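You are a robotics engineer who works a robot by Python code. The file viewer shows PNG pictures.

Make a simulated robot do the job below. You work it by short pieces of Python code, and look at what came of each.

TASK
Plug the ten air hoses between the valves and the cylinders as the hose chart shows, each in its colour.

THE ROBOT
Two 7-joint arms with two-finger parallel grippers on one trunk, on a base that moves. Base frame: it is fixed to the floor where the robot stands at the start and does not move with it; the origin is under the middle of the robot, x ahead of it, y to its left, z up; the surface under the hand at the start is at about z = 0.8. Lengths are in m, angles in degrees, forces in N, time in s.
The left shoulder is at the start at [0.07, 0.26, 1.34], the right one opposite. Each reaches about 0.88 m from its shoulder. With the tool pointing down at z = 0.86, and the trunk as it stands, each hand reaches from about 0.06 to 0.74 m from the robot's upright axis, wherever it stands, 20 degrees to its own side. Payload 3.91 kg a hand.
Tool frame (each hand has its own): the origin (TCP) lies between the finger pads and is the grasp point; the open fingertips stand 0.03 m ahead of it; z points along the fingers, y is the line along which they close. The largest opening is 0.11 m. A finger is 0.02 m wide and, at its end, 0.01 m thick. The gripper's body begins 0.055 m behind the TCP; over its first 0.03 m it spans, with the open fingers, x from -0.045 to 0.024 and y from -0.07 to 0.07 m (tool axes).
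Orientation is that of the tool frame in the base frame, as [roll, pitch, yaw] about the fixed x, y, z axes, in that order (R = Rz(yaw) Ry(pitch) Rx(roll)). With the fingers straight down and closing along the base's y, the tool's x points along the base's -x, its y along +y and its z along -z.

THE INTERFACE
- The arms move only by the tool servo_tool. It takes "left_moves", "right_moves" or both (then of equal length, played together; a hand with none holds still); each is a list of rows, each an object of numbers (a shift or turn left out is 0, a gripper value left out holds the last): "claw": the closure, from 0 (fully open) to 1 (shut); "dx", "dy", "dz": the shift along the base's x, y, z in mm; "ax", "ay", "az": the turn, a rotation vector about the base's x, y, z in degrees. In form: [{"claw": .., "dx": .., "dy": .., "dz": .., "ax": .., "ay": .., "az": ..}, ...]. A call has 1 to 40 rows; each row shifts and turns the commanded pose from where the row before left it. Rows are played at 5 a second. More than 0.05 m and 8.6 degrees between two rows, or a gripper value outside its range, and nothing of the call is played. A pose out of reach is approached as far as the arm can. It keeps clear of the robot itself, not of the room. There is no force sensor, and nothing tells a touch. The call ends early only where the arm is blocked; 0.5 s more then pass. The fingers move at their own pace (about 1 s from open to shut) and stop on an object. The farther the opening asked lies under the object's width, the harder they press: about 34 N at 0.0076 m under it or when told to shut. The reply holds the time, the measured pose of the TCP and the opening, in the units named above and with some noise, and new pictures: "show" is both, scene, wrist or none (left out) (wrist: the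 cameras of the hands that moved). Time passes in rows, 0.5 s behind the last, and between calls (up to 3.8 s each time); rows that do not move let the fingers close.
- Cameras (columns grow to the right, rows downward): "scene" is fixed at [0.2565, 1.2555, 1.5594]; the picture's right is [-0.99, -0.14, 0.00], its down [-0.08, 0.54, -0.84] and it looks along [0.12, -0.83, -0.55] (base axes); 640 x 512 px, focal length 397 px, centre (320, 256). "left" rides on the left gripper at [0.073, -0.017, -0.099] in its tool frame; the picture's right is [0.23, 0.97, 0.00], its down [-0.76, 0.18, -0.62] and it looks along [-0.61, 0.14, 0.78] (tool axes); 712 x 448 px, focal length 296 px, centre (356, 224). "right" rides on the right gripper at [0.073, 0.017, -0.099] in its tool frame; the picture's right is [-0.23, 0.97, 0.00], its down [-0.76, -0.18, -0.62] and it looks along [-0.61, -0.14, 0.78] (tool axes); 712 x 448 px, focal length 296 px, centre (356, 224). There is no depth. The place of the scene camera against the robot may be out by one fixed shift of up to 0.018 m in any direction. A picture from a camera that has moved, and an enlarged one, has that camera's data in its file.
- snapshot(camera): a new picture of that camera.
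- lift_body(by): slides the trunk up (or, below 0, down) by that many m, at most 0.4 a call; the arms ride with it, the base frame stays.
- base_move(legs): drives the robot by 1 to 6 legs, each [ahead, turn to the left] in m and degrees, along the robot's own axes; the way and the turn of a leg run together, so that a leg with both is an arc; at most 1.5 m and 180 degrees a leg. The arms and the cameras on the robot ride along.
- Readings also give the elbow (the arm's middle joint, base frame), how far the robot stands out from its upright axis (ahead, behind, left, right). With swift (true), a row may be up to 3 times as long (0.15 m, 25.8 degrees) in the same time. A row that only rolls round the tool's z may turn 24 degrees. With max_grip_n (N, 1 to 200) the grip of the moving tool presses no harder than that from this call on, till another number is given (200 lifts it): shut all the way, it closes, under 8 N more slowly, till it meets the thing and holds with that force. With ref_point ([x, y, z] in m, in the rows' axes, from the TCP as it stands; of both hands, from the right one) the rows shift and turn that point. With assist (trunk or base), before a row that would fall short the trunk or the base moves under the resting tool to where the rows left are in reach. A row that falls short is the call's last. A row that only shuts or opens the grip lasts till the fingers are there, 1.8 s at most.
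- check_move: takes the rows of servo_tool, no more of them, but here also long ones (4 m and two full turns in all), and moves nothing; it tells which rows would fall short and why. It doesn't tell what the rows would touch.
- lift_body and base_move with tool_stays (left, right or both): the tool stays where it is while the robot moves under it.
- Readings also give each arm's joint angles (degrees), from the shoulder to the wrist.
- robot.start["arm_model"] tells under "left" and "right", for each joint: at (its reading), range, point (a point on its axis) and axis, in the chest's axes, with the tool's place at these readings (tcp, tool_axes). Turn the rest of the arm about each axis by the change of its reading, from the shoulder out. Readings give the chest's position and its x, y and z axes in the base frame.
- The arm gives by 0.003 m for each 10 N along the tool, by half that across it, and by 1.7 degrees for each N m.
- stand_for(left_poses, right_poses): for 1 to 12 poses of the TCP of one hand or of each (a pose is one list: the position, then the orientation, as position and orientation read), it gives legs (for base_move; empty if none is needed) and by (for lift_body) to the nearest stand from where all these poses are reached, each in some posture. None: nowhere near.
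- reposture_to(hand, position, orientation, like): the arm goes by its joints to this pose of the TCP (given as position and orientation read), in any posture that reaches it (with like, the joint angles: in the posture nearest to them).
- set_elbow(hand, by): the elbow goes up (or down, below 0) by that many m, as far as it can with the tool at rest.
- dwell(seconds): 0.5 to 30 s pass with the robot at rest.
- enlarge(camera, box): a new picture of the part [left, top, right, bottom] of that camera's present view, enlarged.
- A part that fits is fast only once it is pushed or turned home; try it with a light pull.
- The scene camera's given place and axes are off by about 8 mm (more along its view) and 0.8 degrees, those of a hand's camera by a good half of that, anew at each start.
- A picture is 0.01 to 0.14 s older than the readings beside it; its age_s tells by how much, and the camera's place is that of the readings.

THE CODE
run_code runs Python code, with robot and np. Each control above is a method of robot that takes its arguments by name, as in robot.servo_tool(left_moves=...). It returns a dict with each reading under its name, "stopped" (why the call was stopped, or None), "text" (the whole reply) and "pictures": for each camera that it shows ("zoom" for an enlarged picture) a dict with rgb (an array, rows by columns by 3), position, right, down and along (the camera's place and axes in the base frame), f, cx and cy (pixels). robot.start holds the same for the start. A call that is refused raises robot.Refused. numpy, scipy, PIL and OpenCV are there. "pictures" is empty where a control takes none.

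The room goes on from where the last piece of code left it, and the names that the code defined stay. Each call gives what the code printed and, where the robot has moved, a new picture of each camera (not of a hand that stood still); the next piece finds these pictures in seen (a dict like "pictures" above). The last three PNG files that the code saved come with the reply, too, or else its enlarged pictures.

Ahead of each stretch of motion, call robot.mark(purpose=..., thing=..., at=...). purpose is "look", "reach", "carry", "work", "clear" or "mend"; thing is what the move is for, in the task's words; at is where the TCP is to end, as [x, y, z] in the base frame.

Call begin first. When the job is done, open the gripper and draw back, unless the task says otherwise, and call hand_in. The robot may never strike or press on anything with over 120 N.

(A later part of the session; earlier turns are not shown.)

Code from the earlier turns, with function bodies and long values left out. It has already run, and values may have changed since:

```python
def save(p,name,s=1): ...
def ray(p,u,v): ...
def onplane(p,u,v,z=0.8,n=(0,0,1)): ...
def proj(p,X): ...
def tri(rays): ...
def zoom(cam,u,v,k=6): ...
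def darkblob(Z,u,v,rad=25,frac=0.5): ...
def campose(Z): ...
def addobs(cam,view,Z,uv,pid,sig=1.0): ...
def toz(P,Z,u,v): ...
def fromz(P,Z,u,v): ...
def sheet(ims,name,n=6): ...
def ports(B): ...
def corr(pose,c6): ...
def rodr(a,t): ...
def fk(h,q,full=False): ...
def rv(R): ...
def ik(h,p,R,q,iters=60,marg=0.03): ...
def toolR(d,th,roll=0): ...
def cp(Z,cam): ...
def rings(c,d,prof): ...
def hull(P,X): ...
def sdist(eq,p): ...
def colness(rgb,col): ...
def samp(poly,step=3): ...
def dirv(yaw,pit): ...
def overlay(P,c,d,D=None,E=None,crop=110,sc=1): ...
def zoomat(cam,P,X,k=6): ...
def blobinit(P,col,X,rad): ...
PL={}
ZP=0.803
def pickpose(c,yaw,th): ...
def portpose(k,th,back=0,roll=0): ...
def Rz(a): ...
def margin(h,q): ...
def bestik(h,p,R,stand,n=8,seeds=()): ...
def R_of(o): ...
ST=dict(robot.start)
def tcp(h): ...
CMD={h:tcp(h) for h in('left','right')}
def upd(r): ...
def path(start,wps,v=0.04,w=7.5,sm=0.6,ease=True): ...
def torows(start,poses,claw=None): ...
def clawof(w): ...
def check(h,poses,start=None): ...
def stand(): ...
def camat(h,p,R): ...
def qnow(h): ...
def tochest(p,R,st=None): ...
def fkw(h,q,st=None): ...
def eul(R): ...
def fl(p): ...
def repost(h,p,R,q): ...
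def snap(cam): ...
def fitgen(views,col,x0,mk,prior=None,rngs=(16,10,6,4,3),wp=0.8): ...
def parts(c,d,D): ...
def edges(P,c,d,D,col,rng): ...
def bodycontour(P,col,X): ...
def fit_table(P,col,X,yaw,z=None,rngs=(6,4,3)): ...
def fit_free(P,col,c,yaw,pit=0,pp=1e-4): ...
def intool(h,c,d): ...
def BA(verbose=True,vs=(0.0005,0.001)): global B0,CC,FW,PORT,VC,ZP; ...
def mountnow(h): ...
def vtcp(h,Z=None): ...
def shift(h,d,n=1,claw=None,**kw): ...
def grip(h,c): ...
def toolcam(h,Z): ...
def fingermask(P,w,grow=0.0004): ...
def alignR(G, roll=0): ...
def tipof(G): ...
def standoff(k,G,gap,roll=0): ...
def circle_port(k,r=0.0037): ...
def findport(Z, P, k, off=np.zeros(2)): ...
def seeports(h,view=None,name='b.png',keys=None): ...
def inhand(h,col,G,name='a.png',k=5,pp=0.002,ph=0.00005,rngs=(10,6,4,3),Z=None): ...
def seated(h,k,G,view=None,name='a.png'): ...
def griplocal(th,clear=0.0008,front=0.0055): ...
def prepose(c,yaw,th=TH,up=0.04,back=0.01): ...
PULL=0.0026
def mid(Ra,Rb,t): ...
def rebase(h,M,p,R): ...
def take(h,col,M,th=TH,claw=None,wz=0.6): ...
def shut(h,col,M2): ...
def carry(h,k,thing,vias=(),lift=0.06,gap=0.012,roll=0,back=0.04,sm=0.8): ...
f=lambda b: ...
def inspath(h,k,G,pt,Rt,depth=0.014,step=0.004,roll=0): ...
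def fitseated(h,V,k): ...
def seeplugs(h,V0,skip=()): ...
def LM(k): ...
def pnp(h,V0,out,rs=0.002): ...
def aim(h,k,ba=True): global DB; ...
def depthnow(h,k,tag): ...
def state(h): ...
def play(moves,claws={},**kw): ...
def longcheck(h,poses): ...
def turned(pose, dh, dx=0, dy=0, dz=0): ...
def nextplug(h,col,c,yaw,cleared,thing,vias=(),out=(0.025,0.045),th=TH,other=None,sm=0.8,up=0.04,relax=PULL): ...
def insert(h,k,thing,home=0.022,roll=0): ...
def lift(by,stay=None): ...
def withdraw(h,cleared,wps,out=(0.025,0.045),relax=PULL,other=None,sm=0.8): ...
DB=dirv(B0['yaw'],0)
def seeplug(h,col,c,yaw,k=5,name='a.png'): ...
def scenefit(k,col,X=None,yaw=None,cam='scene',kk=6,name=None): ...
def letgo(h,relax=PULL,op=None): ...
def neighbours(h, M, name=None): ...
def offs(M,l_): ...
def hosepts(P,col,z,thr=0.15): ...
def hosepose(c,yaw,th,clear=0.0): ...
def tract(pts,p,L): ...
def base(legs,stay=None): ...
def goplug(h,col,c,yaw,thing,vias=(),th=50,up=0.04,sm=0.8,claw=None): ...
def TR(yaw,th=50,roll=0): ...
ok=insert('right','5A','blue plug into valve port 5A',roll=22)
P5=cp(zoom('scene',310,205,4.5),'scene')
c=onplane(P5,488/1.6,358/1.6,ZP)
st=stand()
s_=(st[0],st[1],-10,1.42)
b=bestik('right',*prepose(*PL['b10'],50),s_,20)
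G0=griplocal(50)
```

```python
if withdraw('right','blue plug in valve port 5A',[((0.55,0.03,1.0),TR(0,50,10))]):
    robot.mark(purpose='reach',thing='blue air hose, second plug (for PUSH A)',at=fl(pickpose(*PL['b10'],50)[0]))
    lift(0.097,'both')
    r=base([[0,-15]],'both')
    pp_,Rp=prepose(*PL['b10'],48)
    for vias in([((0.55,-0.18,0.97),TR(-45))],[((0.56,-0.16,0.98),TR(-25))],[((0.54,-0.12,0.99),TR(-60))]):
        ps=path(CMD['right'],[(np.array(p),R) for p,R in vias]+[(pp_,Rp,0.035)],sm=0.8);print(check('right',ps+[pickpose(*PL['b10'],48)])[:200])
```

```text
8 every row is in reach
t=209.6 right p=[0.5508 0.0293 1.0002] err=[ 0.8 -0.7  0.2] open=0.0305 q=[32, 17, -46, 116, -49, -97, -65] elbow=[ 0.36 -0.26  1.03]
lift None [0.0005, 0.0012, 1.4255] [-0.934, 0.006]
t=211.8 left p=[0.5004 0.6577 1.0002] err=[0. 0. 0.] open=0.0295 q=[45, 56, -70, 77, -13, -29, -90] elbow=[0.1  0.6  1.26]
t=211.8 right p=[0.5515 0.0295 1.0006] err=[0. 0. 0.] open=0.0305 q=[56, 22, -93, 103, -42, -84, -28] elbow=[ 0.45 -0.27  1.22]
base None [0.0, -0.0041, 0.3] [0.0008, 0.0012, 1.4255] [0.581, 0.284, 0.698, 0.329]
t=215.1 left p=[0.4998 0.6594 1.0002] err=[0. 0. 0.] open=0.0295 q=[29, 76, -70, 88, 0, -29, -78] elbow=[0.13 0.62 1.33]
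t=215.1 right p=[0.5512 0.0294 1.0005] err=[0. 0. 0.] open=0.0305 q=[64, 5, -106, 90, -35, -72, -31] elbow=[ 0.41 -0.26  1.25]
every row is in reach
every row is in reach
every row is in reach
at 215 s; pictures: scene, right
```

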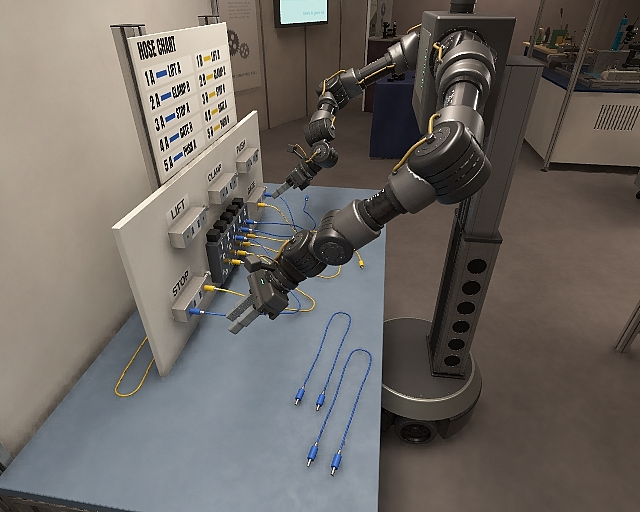

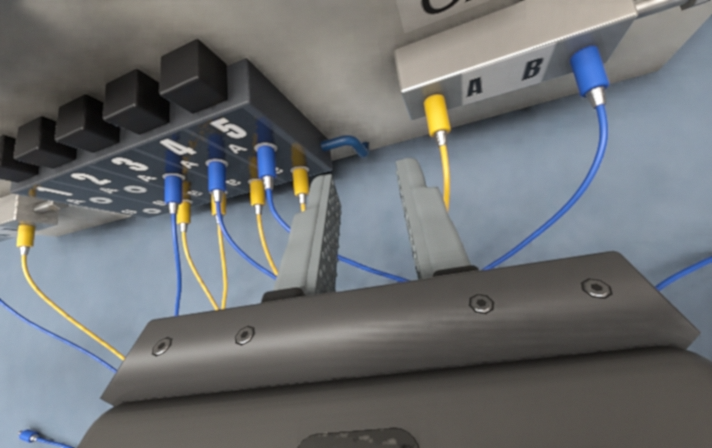

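```python
M=goplug('right','b',*PL['b10'],'blue air hose, second plug (for PUSH A)',[((0.55,-0.18,0.97),TR(-45))],th=48)
```

```text
15 every row is in reach
t=218.4 right p=[ 0.5199 -0.2911  0.8643] err=[-0.8  1.3 -2.8] open=0.0305 q=[33, 12, -52, 57, -30, -102, -27] elbow=[ 0.3  -0.31  1.13]
plug [ 0.5223 -0.3244  0.8053] free-plane z -0.9 yaw -87.4 med 0.22 [177, 86] vtcp-reading [0.9 1.1 1.5]
at 218 s; pictures: scene, right, a.png
```

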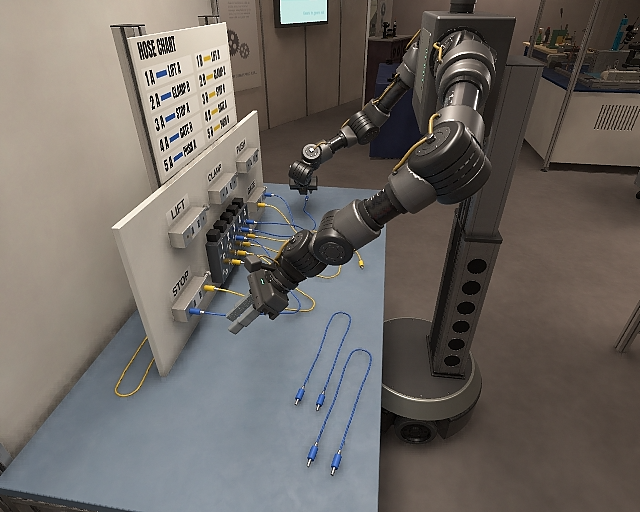

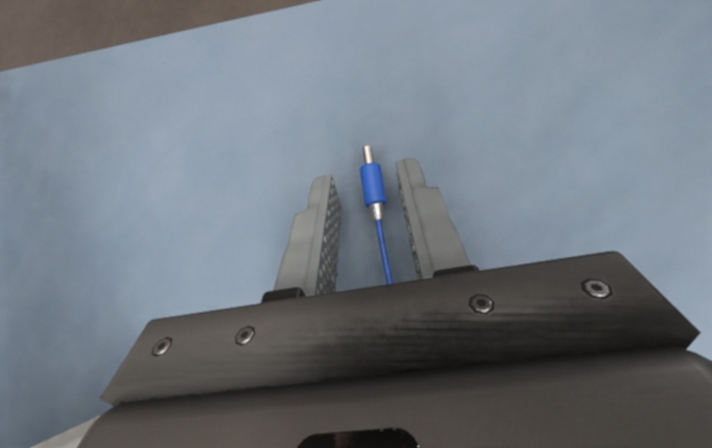

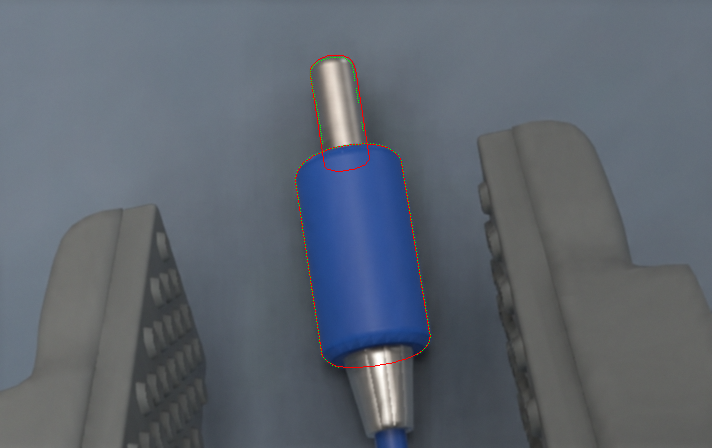

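```python
G=take('right','b',M,th=48)
if G is not None:
    for vias in([((0.54,-0.2,1.0),TR(-30,48)),((0.54,-0.05,1.10),TR(5,48,20))],[((0.55,-0.15,1.0),TR(-30,45,5)),((0.55,0.0,1.09),TR(0,45,20))]):
        if carry('right','PUSHA','blue air hose plug to PUSH A',vias,lift=0.04,roll=20): aim('right','PUSHA');break
```

```text
t=219.7 right p=[ 0.5212 -0.304   0.8281] err=[-0.   1.2 -0.3] open=0.0305 q=[36, 10, -59, 46, -26, -92, -26] elbow=[ 0.3  -0.3   1.13]
plug [ 0.521  -0.3247  0.8056] free-plane z 0.2 yaw -87.4 med 0.21 [201, 76] vtcp-reading [-0.9  0.8  0.8]
grip error along -0.1 side 0.3 up -1.4 yaw -0.1
None t=220.5 right p=[ 0.5213 -0.304   0.8281] err=[ 0.1  1.2 -0.3] open=0.0125 q=[36, 10, -59, 46, -26, -92, -26] elbow=[ 0.3  -0.3   1.13]
in hand [-2.67 -0.21 31.84] pitch 47.93 yaw 0.05 med 0.57 [73, 84] moved [ 0.23 -0.53  0.25]
22 every row is in reach
t=225.3 right p=[0.5868 0.0479 1.1091] err=[ 0.4  2.  -1. ] open=0.0124 q=[54, 8, -70, 96, -44, -75, -49] elbow=[ 0.39 -0.28  1.21]
in hand [-2.67 -0.17 31.81] pitch 47.79 yaw 0.41 med 0.32 [75, 95] moved [ 0.23 -0.5   0.23]
pnp LIFTA LIFTB CLAMPA CLAMPB PUSHA PUSHB PGATEB PGATEA P4B P2B P3A PSTOPB shift [-0.8 -0.   0.3] rot [ 0.02 -0.02 -0.01] res 0.7
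tip-port mm [-12.19   1.87  -0.59] axis err deg [-0.   -0.02  0.77] target seen True
at 225 s; pictures: scene, right, c.png, a.png, b.png
```

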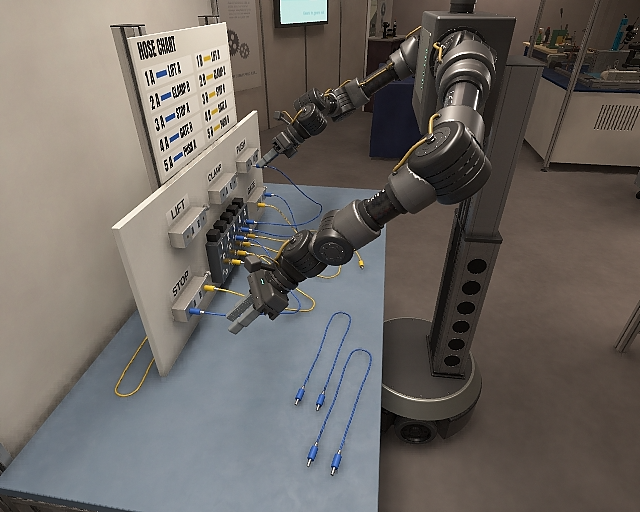

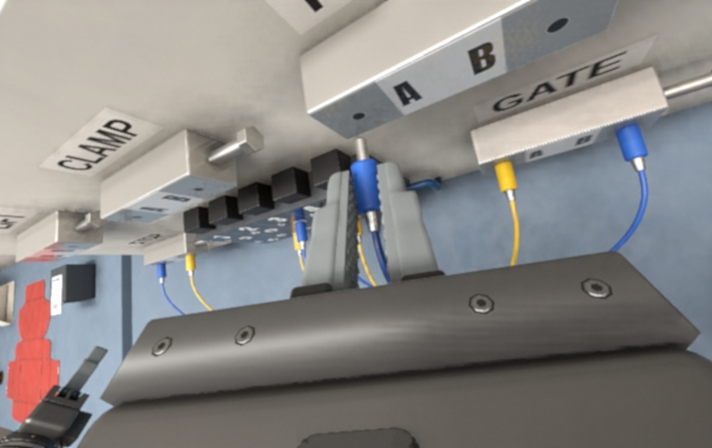

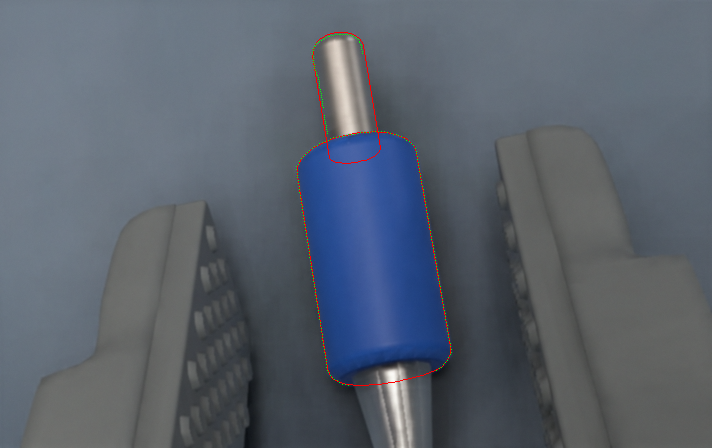

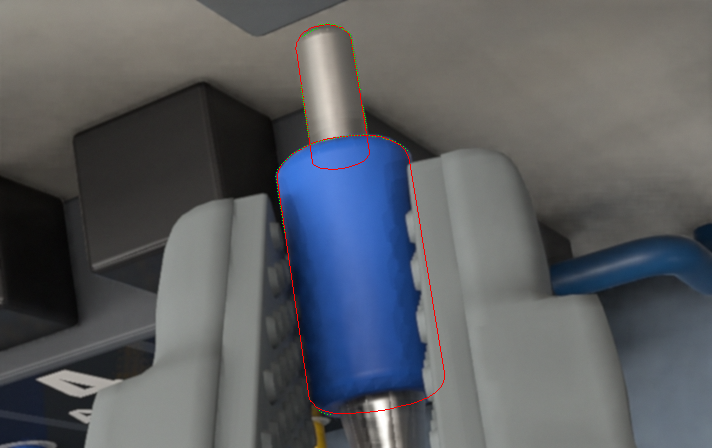

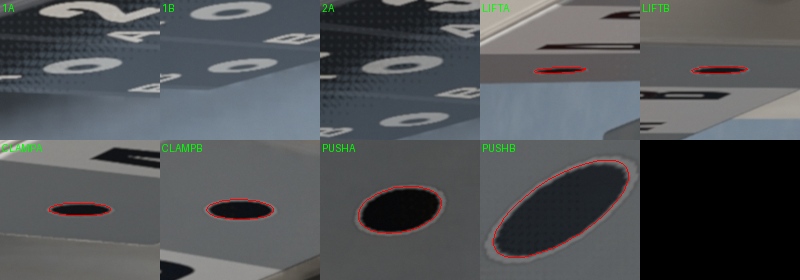

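```python
ok=insert('right','PUSHA','blue plug into PUSH A',roll=20);print(ok)
scenefit('y4','y')
save(zoom('scene',315,215,3.5),'b.png',1.5)
```

```text
tip-port mm [-12.19   1.87  -0.59] turn [-0.   -0.02  0.77]
t=226.6 right p=[0.6048 0.0457 1.1094] err=[-1.9  2.5 -1.3] open=0.0124 q=[57, 8, -72, 93, -42, -70, -50] elbow=[ 0.39 -0.28  1.23]
pnp CLAMPA CLAMPB PUSHB PGATEB PGATEA P3A shift [0.7 1.2 0. ] rot [-0.04  0.01  0.05] res 0.4
in hand [-2.7  -0.18 31.75] pitch 47.79 yaw 0.28 med 0.27 [73, 75] moved [-0.03 -0.01 -0.06]
== in depth 5.47 side 0.38 up -0.71
t=228.7 right p=[0.6146 0.0455 1.1101] err=[-6.1  2.6 -0.6] open=0.0124 q=[58, 8, -72, 91, -41, -68, -51] elbow=[ 0.39 -0.28  1.23]
pnp CLAMPA PUSHB PGATEB PGATEA P3A shift [-0.6  0.3 -0.3] rot [-0.04  0.01  0.  ] res 0.4
in hand [-2.75 -0.16 31.7 ] pitch 47.78 yaw 0.05 med 0.26 [73, 0] moved [-0.09  0.02 -0.11]
== home depth 14.57 side 0.63 up -0.73
t=229.5 right p=[0.6144 0.0456 1.1097] err=[ 4.1  2.5 -1. ] open=0.0124 q=[58, 8, -72, 92, -40, -69, -51] elbow=[ 0.4  -0.28  1.23]
pnp CLAMPA PUSHB PGATEB PGATEA P4B P3A shift [-1.   0.  -0.7] rot [-0.07  0.03  0.09] res 0.5
in hand [-2.73 -0.21 31.72] pitch 47.78 yaw 0.04 med 0.25 [71, 0] moved [-0.07 -0.04 -0.09]
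== pull depth 14.57 side 0.56 up -0.69
True
y4 [0.2633 0.1558 0.8052] 99.7 0.23
at 229 s; pictures: scene, right, a.png, b.png
```

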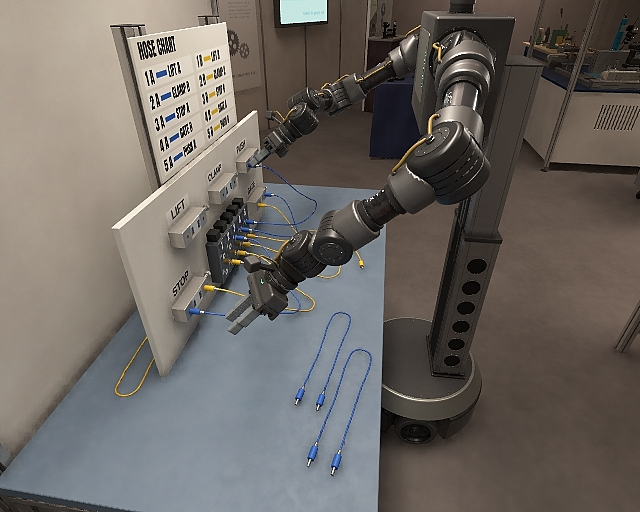

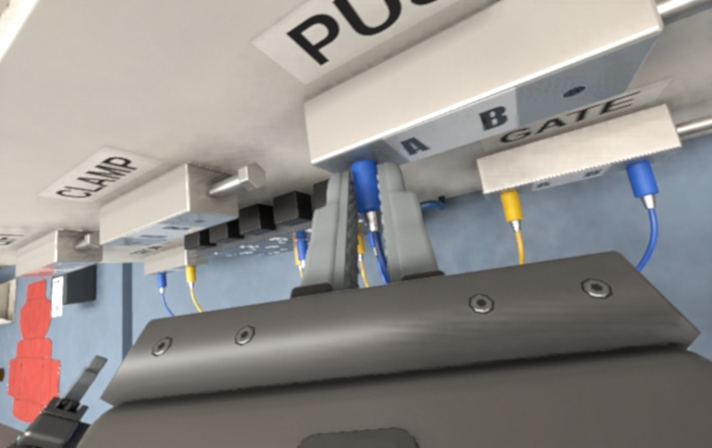

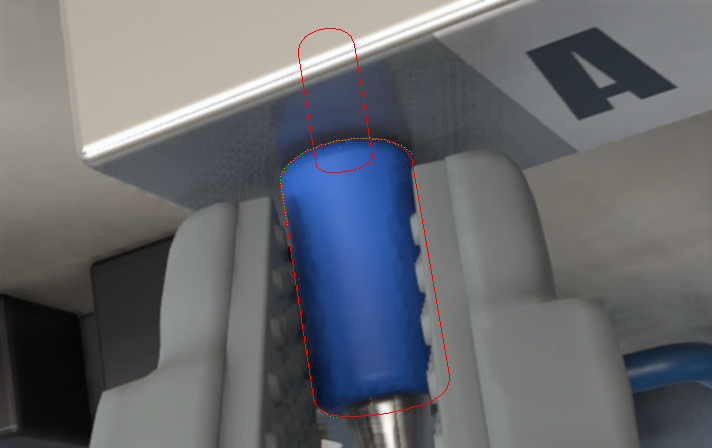

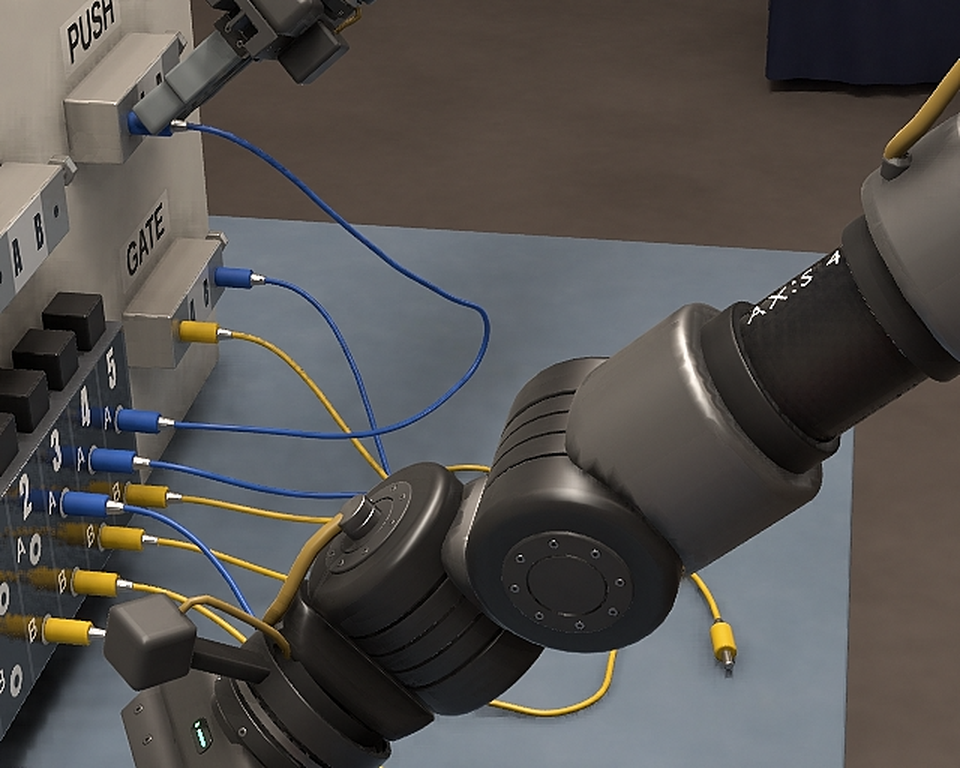

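```python
for vias in [[((0.44,0.03,1.11),TR(45,48,5)),((0.30,0.09,0.96),TR(92))],[((0.46,0.05,1.10),TR(55,45,5)),((0.32,0.11,0.97),TR(95))]]:
    M=nextplug('right','y',*PL['y4'],'blue plug in PUSH A','yellow air hose, second plug (for PUSH B)',vias,th=50,out=(0.03,0.035))
    if M is not None or ST['right_opening']>0.02: break
if M: neighbours('right',M)
```

```text
21 every row is in reach
t=235.1 right p=[0.2688 0.1239 0.8655] err=[ 0.1 -0.2 -0.9] open=0.0304 q=[27, 11, -82, 84, -32, -17, -158] elbow=[ 0.25 -0.3   1.09]
plug [0.2644 0.1592 0.8047] free-plane z -0.6 yaw 99.7 med 0.18 [176, 99] vtcp-reading [ 1.2  2.3 -0.3]
coloured spans across (left +): [(-0.014, []), (-0.006, [(-6, 7)]), (0.002, [(-6, 7)])]
at 235 s; pictures: scene, right, a.png
```

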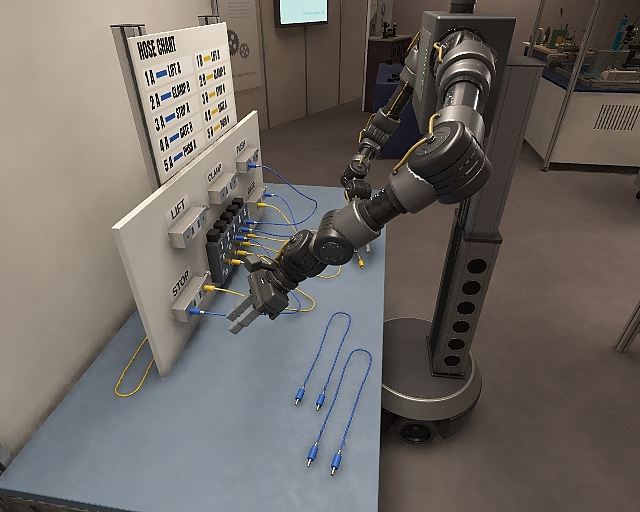

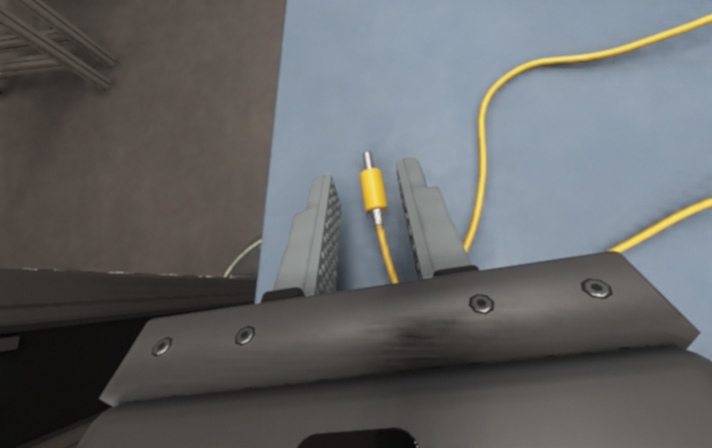

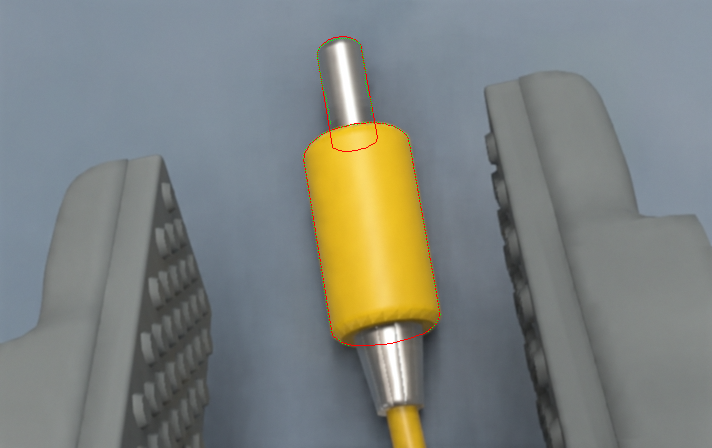

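```python
G=take('right','y',M,th=50)
if G is not None:
    for vias in([((0.32,0.06,0.99),TR(75)),((0.46,-0.04,1.11),TR(25,50,15))],[((0.34,0.08,0.99),TR(75,50,5)),((0.48,-0.02,1.11),TR(30,50,20))]):
        if carry('right','PUSHB','yellow air hose plug to PUSH B',vias,lift=0.05,roll=20): aim('right','PUSHB');break
```

```text
t=236.4 right p=[0.2675 0.1368 0.827 ] err=[ 0.7  1.5 -0.2] open=0.0304 q=[27, 7, -87, 74, -28, -11, -160] elbow=[ 0.24 -0.28  1.08]
plug [0.2638 0.1576 0.8051] free-plane z -0.4 yaw 99.8 med 0.21 [199, 110] vtcp-reading [ 0.6 -0.3  0.6]
grip error along -0.5 side -0.7 up -1.1 yaw -0.0
None t=237.2 right p=[0.2675 0.1368 0.8271] err=[ 0.7  1.5 -0.1] open=0.0125 q=[27, 7, -87, 74, -28, -11, -160] elbow=[ 0.24 -0.28  1.08]
in hand [-3.11 -0.23 31.1 ] pitch 49.87 yaw -0.22 med 0.39 [68, 118] moved [0.14 0.51 0.17]
21 every row is in reach
t=241.7 right p=[ 0.586  -0.042   1.1094] err=[1.4 1.8 0.2] open=0.0125 q=[53, 21, -70, 107, -43, -72, -49] elbow=[ 0.37 -0.37  1.22]
in hand [-3.16 -0.37 31.02] pitch 49.71 yaw -0.02 med 0.30 [63, 16] moved [0.09 0.37 0.09]
pnp LIFTA LIFTB CLAMPA CLAMPB PUSHB P4A PGATEB P4B PPUSHA P3A P5A shift [-0.8  0.5 -0.3] rot [-0.01 -0.03  0.05] res 0.8
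tip-port mm [-11.55   1.29  -0.72] axis err deg [0.   0.14 0.31] target seen True
at 242 s; pictures: scene, right, c.png, a.png, b.png
```

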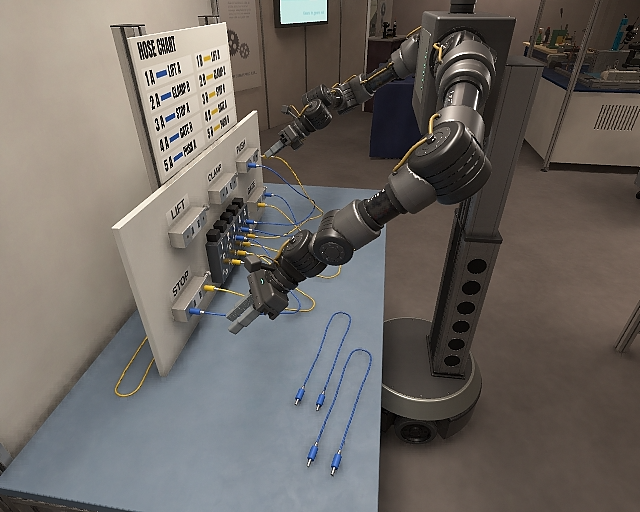

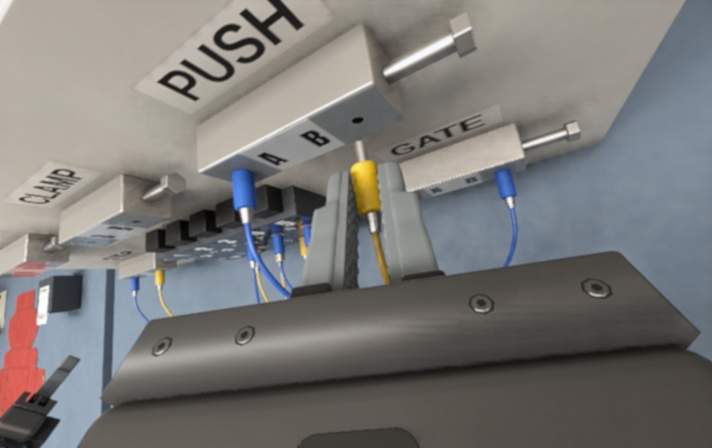

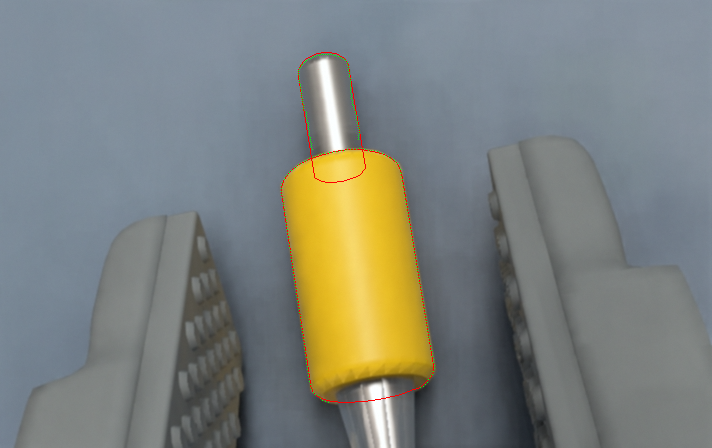

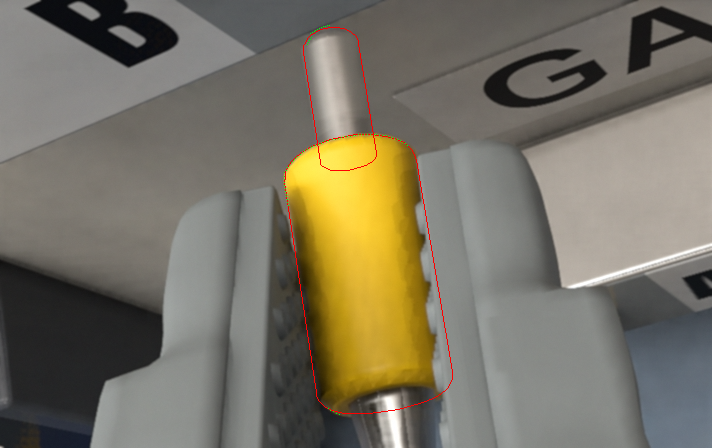

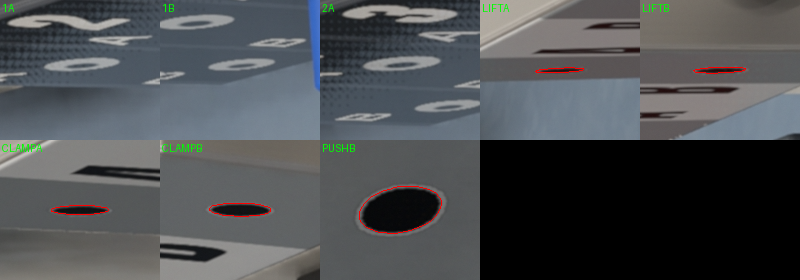

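```python
BIAS=np.array([0,0,-0.0005])
ok=insert('right','PUSHB','yellow plug into PUSH B',roll=20);print(ok)
BIAS=np.zeros(3)
scenefit('b3','b');scenefit('b4','b');scenefit('b1','b');scenefit('b2','b')
```

```text
tip-port mm [-11.55   1.29  -0.72] turn [0.22 0.13 0.31]
t=243.3 right p=[ 0.604  -0.044   1.1088] err=[-0.3  1.5 -0.7] open=0.0125 q=[56, 22, -72, 104, -39, -68, -51] elbow=[ 0.38 -0.37  1.23]
pnp LIFTB CLAMPA CLAMPB P4A PGATEB P3A shift [0.2 1.1 0.1] rot [ 0.05 -0.01 -0.05] res 0.8
in hand [-3.17 -0.37 30.99] pitch 49.69 yaw -0.17 med 0.28 [61, 48] moved [-0.02  0.   -0.03]
== in depth 6.73 side 0.06 up -0.37
t=244.4 right p=[ 0.6122 -0.044   1.1092] err=[-6.1  1.8 -0.3] open=0.0125 q=[56, 21, -72, 102, -39, -66, -52] elbow=[ 0.38 -0.37  1.23]
pnp LIFTB CLAMPA CLAMPB P4A PGATEB shift [-0.2  0.1 -2.3] rot [-0.08  0.02  0.05] res 0.4
in hand [-3.23 -0.34 30.93] pitch 49.71 yaw -0.07 med 0.25 [62, 6] moved [-0.07  0.03 -0.09]
== home depth 14.56 side 0.22 up -0.36
t=245.2 right p=[ 0.612  -0.0438  1.1089] err=[ 4.1  1.7 -0.6] open=0.0125 q=[56, 22, -72, 103, -38, -67, -52] elbow=[ 0.38 -0.37  1.23]
pnp CLAMPA CLAMPB P4A PGATEB shift [-0.9  0.2 -0.3] rot [0.02 0.02 0.07] res 0.4
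in hand [-3.22 -0.34 30.93] pitch 49.71 yaw 0.06 med 0.43 [61, 9] moved [-0.07  0.03 -0.08]
== pull depth 14.65 side 0.29 up -0.24
True
b3 [0.3761 0.6887 0.8051] 80.0 0.26
b4 [0.3288 0.6971 0.8051] 80.3 0.25
b1 [0.3283 0.8186 0.8051] 77.9 0.27
b2 [0.2815 0.8287 0.8051] 78.0 0.24
at 245 s; pictures: scene, right, a.png
```

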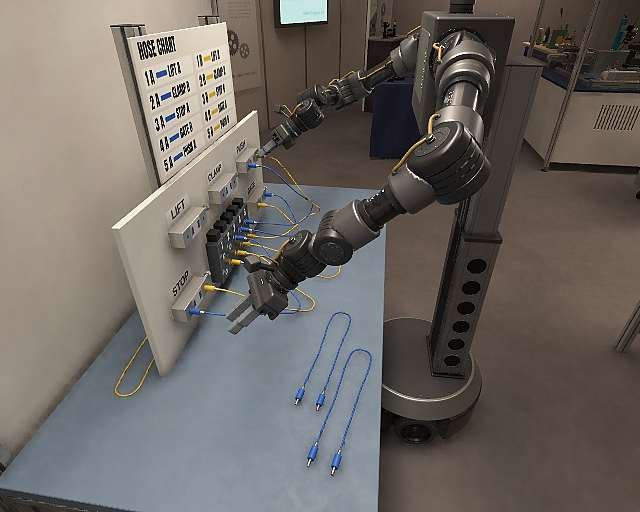

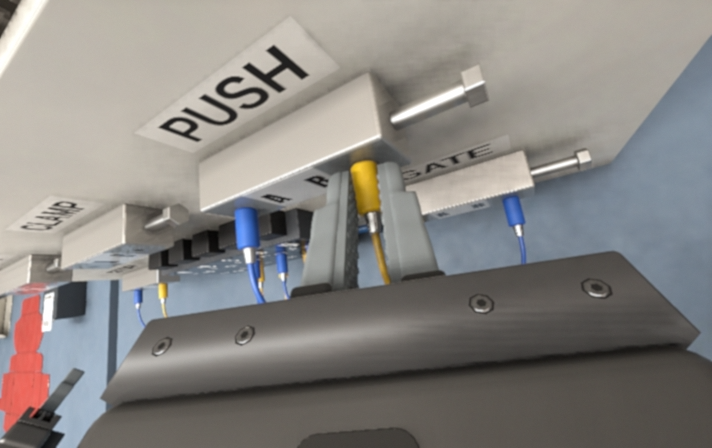

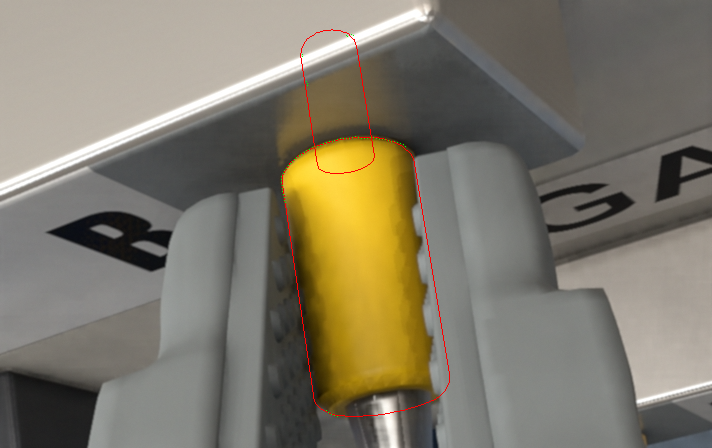

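```python
pp_,Rp=prepose(*PL['b3'],50);pl=path(CMD['left'],[(pp_,Rp,0.03)],sm=0.8);ck=check('left',pl);print(ck)
if ck.startswith('every'):
    p0,R0_=CMD['right'];p0=p0+DB*PULL;upv=R0_[:,0]-DB*(R0_[:,0]@DB);upv/=np.linalg.norm(upv);po=p0-DB*0.03+upv*0.035
    PARKR=(np.array([0.42,-0.25,1.15]),TR(45,45))
    pr=path((p0,R0_),[(po,R0_,0.02),PARKR],sm=0.8);ck=check('right',pr);print(ck)
    if ck.startswith('every'):
        robot.mark(purpose='clear',thing='yellow plug in PUSH B',at=fl(PARKR[0]));letgo('right')
        robot.mark(purpose='reach',thing='blue air hose, first plug (for valve 2A)',at=fl(pickpose(*PL['b3'],50)[0]))
        if play({'left':pl,'right':pr}): M=seeplug('left','b',*PL['b3'])
```

```text
every row is in reach
every row is in reach
t=249.1 left p=[0.3685 0.6566 0.8664] err=[-2.  -0.5  0. ] open=0.0295 q=[12, 58, -52, 78, -15, -71, -38] elbow=[0.13 0.57 1.21]
t=249.1 right p=[ 0.4207 -0.2493  1.1503] err=[0.7 0.7 0.3] open=0.0295 q=[40, 67, -48, 140, -53, -27, -85] elbow=[ 0.19 -0.6   1.31]
plug [0.3756 0.6903 0.8048] free-plane z 0.4 yaw 79.8 med 0.18 [171, 86] vtcp-reading [-0.3 -0.4 -1.2]
at 249 s; pictures: scene, right, left, a.png
```

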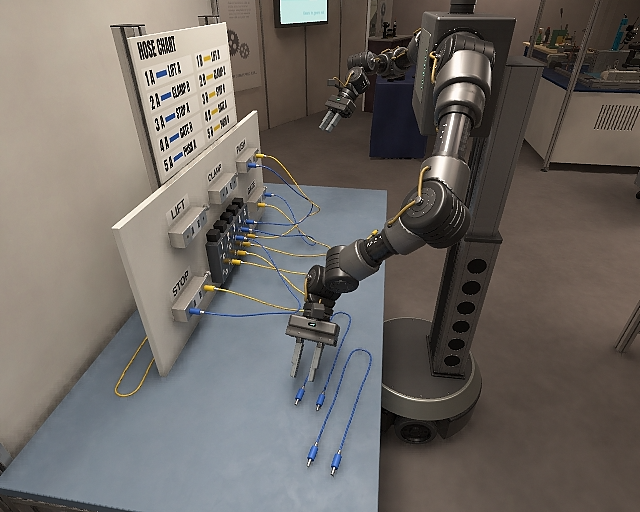

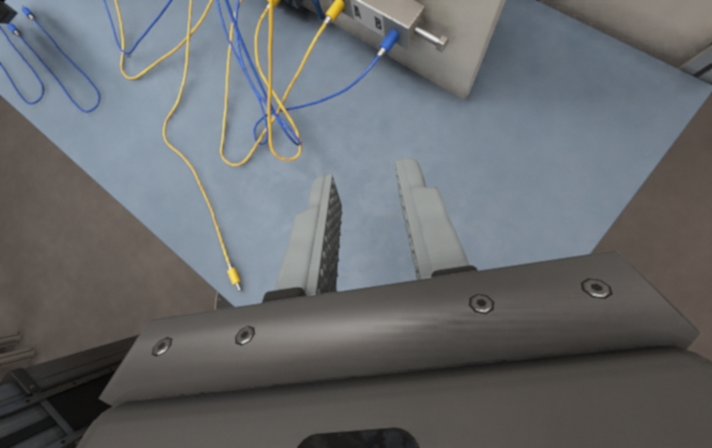

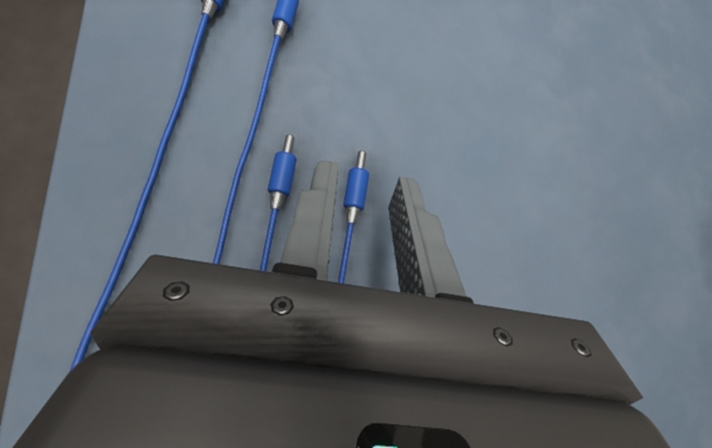

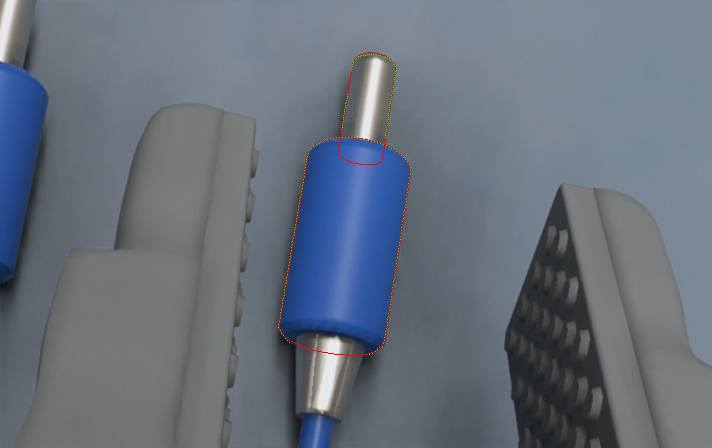

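```python
G=take('left','b',M,th=50)
if G is not None and carry('left','2A','blue air hose plug to valve port 2A',[((0.46,0.52,0.96),0.5),((0.51,0.35,0.97),0.9)],lift=0.06,roll=-10): aim('left','2A')
```

```text
t=250.4 left p=[0.3738 0.668  0.8268] err=[-0.2 -1.4 -0.4] open=0.0295 q=[15, 53, -59, 67, -9, -64, -41] elbow=[0.15 0.55 1.19]
plug [0.376  0.6902 0.8046] free-plane z -0.3 yaw 79.9 med 0.23 [195, 100] vtcp-reading [ 0.1  0.5 -0.8]
grip error along -0.3 side -1.7 up -0.1 yaw 0.0
None t=251.2 left p=[0.3738 0.6685 0.8267] err=[-0.2 -0.9 -0.5] open=0.0122 q=[16, 53, -60, 66, -9, -64, -41] elbow=[0.15 0.55 1.19]
in hand [-2.93  0.32 29.78] pitch 49.98 yaw 0.48 med 0.32 [68, 110] moved [-0.54  2.07 -0.62]
19 every row is in reach
t=255.4 left p=[0.5925 0.2897 0.9437] err=[-0.1 -2.2 -0.6] open=0.0122 q=[42, 46, -85, 92, 5, -38, -90] elbow=[0.26 0.51 1.22]
in hand [-2.91  0.14 29.79] pitch 49.91 yaw 0.15 med 0.28 [71, 124] moved [-0.52  1.89 -0.61]
pnp 1A 1B 2A P4A P3B PGATEA P4B P3A P5A shift [ 0.1 -0.4  0.1] rot [ 0.01 -0.03  0.05] res 0.6
tip-port mm [-13.17  -0.23  -0.74] axis err deg [-0.   -0.08 -0.17] target seen True
at 255 s; pictures: scene, left, c.png, a.png, b.png
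```

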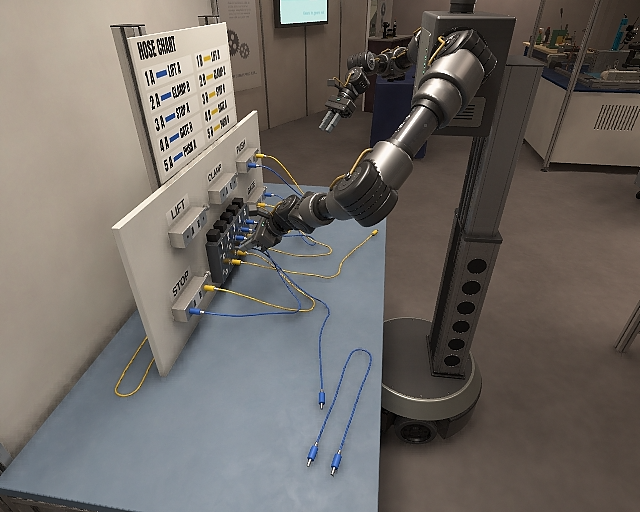

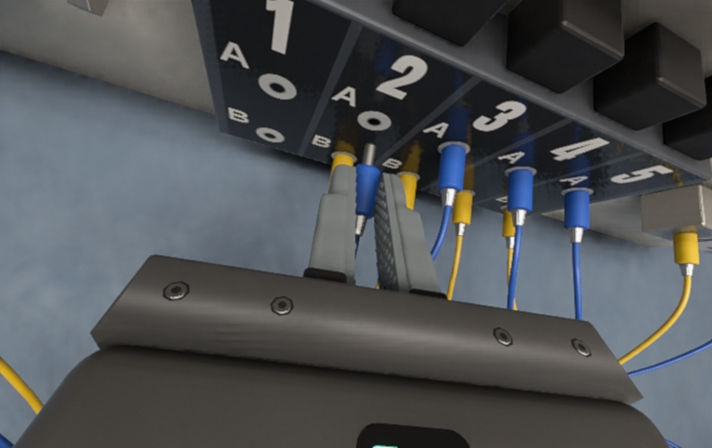

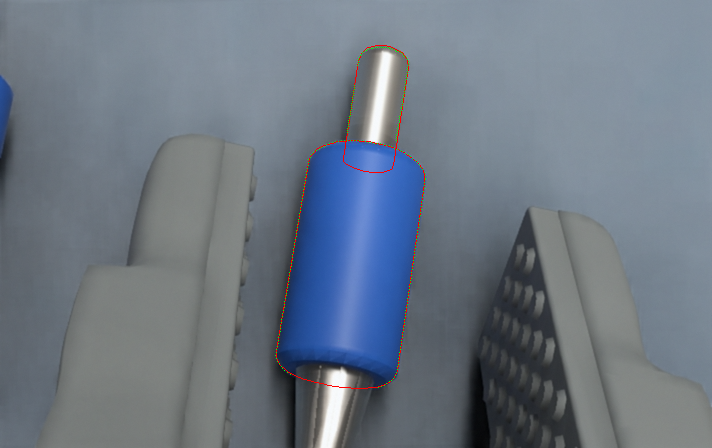

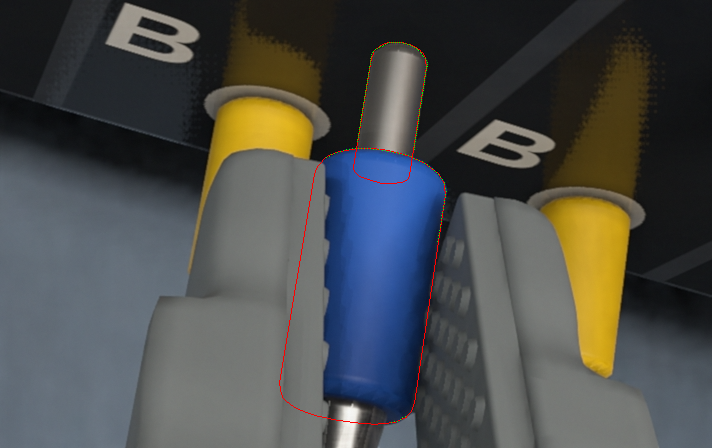

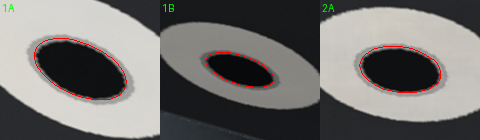

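```python
ok=insert('left','2A','blue plug into valve port 2A',roll=-10);print(ok)
scenefit('b4','b',yaw=np.radians(95),name='b.png')
```

```text
tip-port mm [-13.17  -0.23  -0.74] turn [-0.11 -0.08 -0.17]
t=256.9 left p=[0.613  0.2905 0.944 ] err=[-0.8 -1.7 -1. ] open=0.0122 q=[44, 45, -84, 88, 2, -36, -89] elbow=[0.28 0.5  1.22]
pnp 1A 1B P4A P4B P3A P5A shift [-0.6  0.1  0.1] rot [-0.03  0.02  0.04] res 0.6
in hand [-2.93  0.18 29.77] pitch 49.89 yaw 0.08 med 0.25 [69, 43] moved [-0.02  0.03 -0.02]
== in depth 6.34 side 0.14 up 0.49
t=258.0 left p=[0.6191 0.2921 0.9454] err=[-8.7  0.2  0.4] open=0.0122 q=[45, 44, -84, 86, 0, -35, -88] elbow=[0.28 0.5  1.22]
pnp 1A 1B P4A P4B P3A P5A shift [ 0.9 -0.6  0.3] rot [-0.05 -0.03  0.01] res 0.6
in hand [-2.98  0.15 29.72] pitch 49.91 yaw 0.07 med 0.26 [69, 11] moved [-0.07  0.01 -0.07]
== home depth 14.15 side 0.03 up 0.27
t=258.6 left p=[0.6189 0.292  0.945 ] err=[ 1.5 -0.1  0. ] open=0.0122 q=[44, 44, -84, 87, 2, -36, -89] elbow=[0.27 0.5  1.22]
pnp 1A 1B P4A P4B P3A P5A shift [ 0.4 -0.7 -0.1] rot [ 0.02  0.03 -0.02] res 1.2
in hand [-2.97  0.17 29.73] pitch 49.93 yaw 0.03 med 0.25 [69, 13] moved [-0.06  0.02 -0.06]
== pull depth 14.17 side 0.07 up 0.27
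True
b4 [0.3271 0.6881 0.8051] 102.8 0.34
at 259 s; pictures: scene, left, a.png, b.png
```

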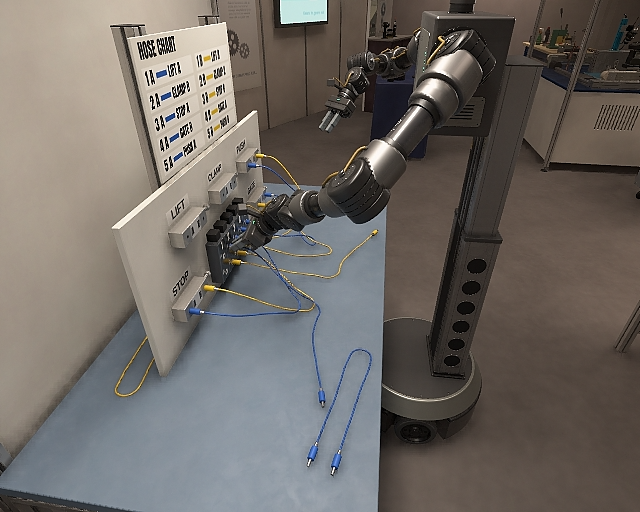

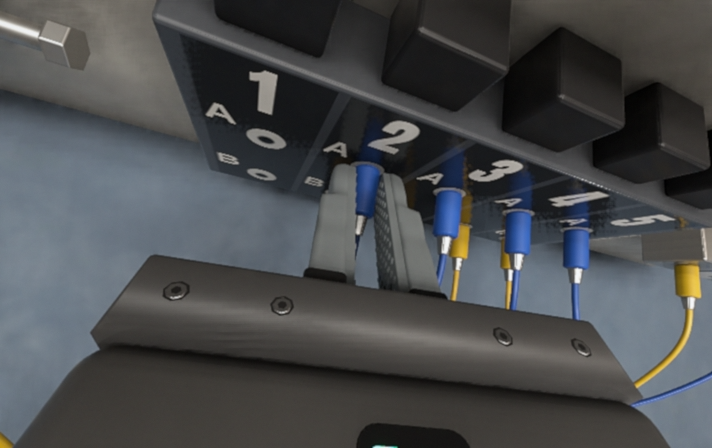

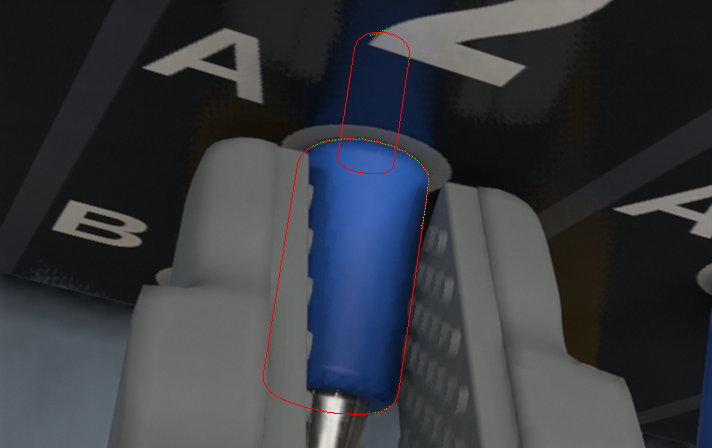

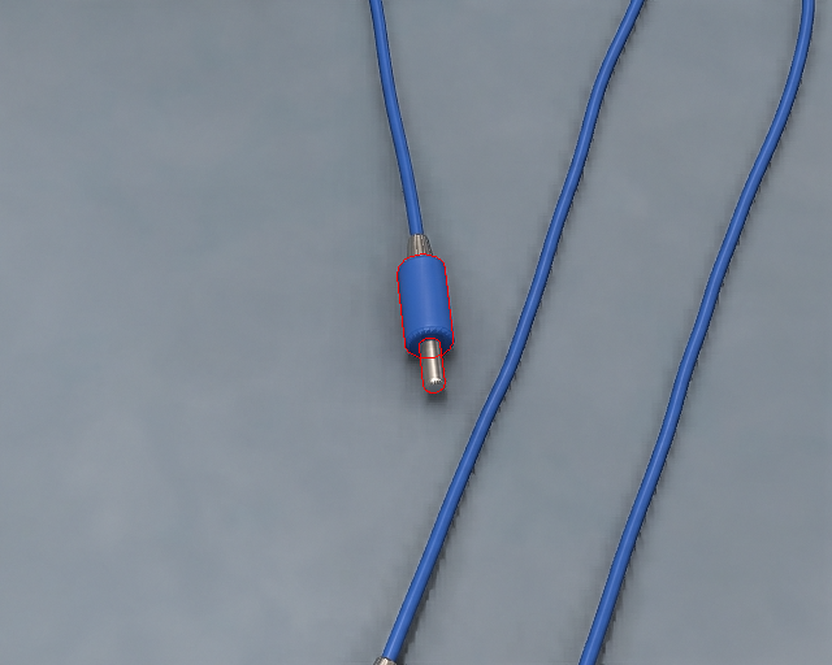

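```python
for vias in [[((0.47,0.50,0.98),0.45)],[((0.46,0.55,0.98),0.35)]]:
    M=nextplug('left','b',*PL['b4'],'blue plug in valve port 2A','blue air hose, second plug (for CLAMP B)',vias,th=50)
    if M is not None or ST['left_opening']>0.02: break
```

```text
20 every row is in reach
t=264.0 left p=[0.3331 0.6555 0.8658] err=[-1.1 -1.2 -0.5] open=0.0302 q=[3, 47, -24, 74, -22, -85, -38] elbow=[0.11 0.52 1.15]
plug [0.3257 0.6891 0.8049] free-plane z 0.6 yaw 102.9 med 0.08 [172, 92] vtcp-reading [-0.7  0.4 -0.9]
at 264 s; pictures: scene, left, a.png
```

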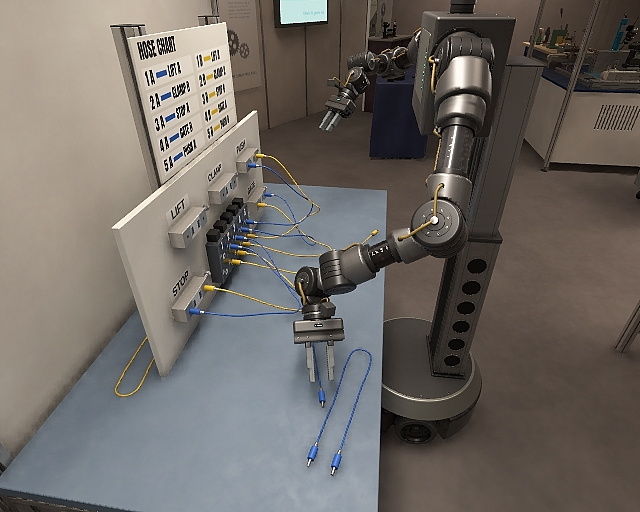

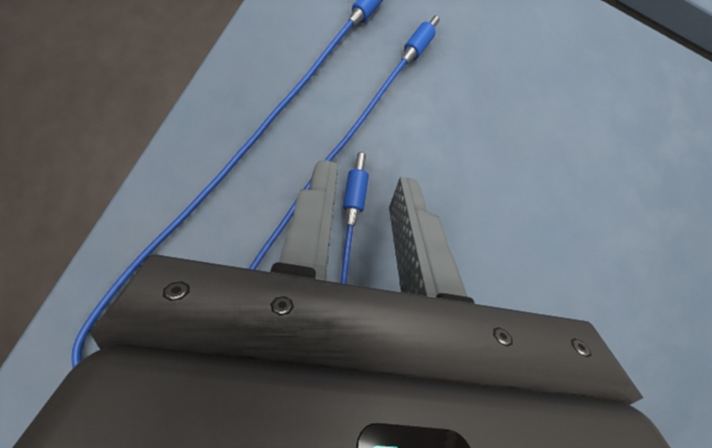

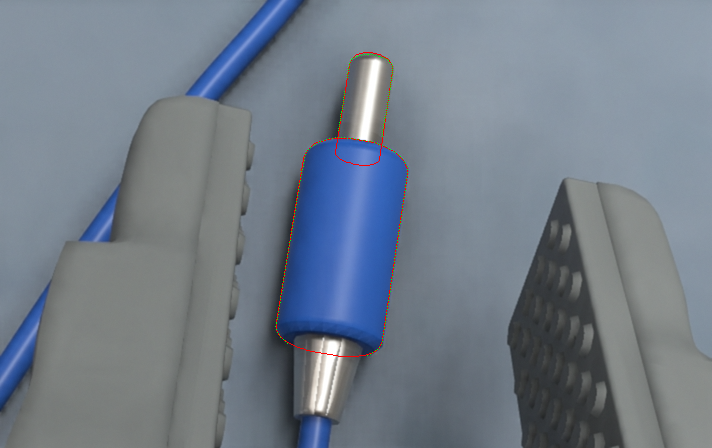

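```python
G=take('left','b',M,th=50,claw=clawof(0.026))
if G is not None:
    for vias in([((0.42,0.55,0.98),TR(45)),((0.52,0.33,1.10),TR(0,50,-12))],[((0.44,0.58,0.98),TR(30)),((0.53,0.35,1.09),TR(-8,50,-15))]):
        if carry('left','CLAMPB','blue air hose plug to CLAMP B',vias,lift=0.05,roll=-15): aim('left','CLAMPB');break
```

```text
t=265.4 left p=[0.3326 0.667  0.8281] err=[ 0.1 -1.4  0.5] open=0.0264 q=[8, 45, -33, 63, -17, -77, -38] elbow=[0.13 0.52 1.15]
plug [0.3256 0.6895 0.8051] free-plane z 1.6 yaw 102.9 med 0.17 [196, 102] vtcp-reading [-1.3  0.4 -1.4]
grip error along 0.7 side -0.6 up -0.3 yaw -0.1
None t=266.2 left p=[0.3328 0.667  0.828 ] err=[ 0.3 -1.4  0.4] open=0.0129 q=[8, 45, -33, 62, -17, -77, -38] elbow=[0.13 0.52 1.15]
in hand [-1.83  0.19 31.29] pitch 50.06 yaw -0.06 med 0.24 [79, 114] moved [0.02 0.8  0.02]
25 every row is in reach
t=271.6 left p=[0.5899 0.1993 1.1083] err=[ 1.  -0.3 -0.5] open=0.0128 q=[62, 45, -83, 115, -31, -56, -55] elbow=[0.33 0.5  1.29]
in hand [-1.83  0.11 31.28] pitch 49.96 yaw -0.26 med 0.17 [79, 91] moved [0.03 0.72 0.01]
pnp 1A CLAMPA CLAMPB PPUSHB P4A PGATEB P2A PGATEA P4B P2B PPUSHA P3A shift [ 0.8 -0.6  0.5] rot [ 0.02 -0.01  0.05] res 3.1
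tip-port mm [-12.61   0.68  -0.86] axis err deg [-0.   -0.01  0.06] target seen True
at 272 s; pictures: scene, left, c.png, a.png, b.png
```

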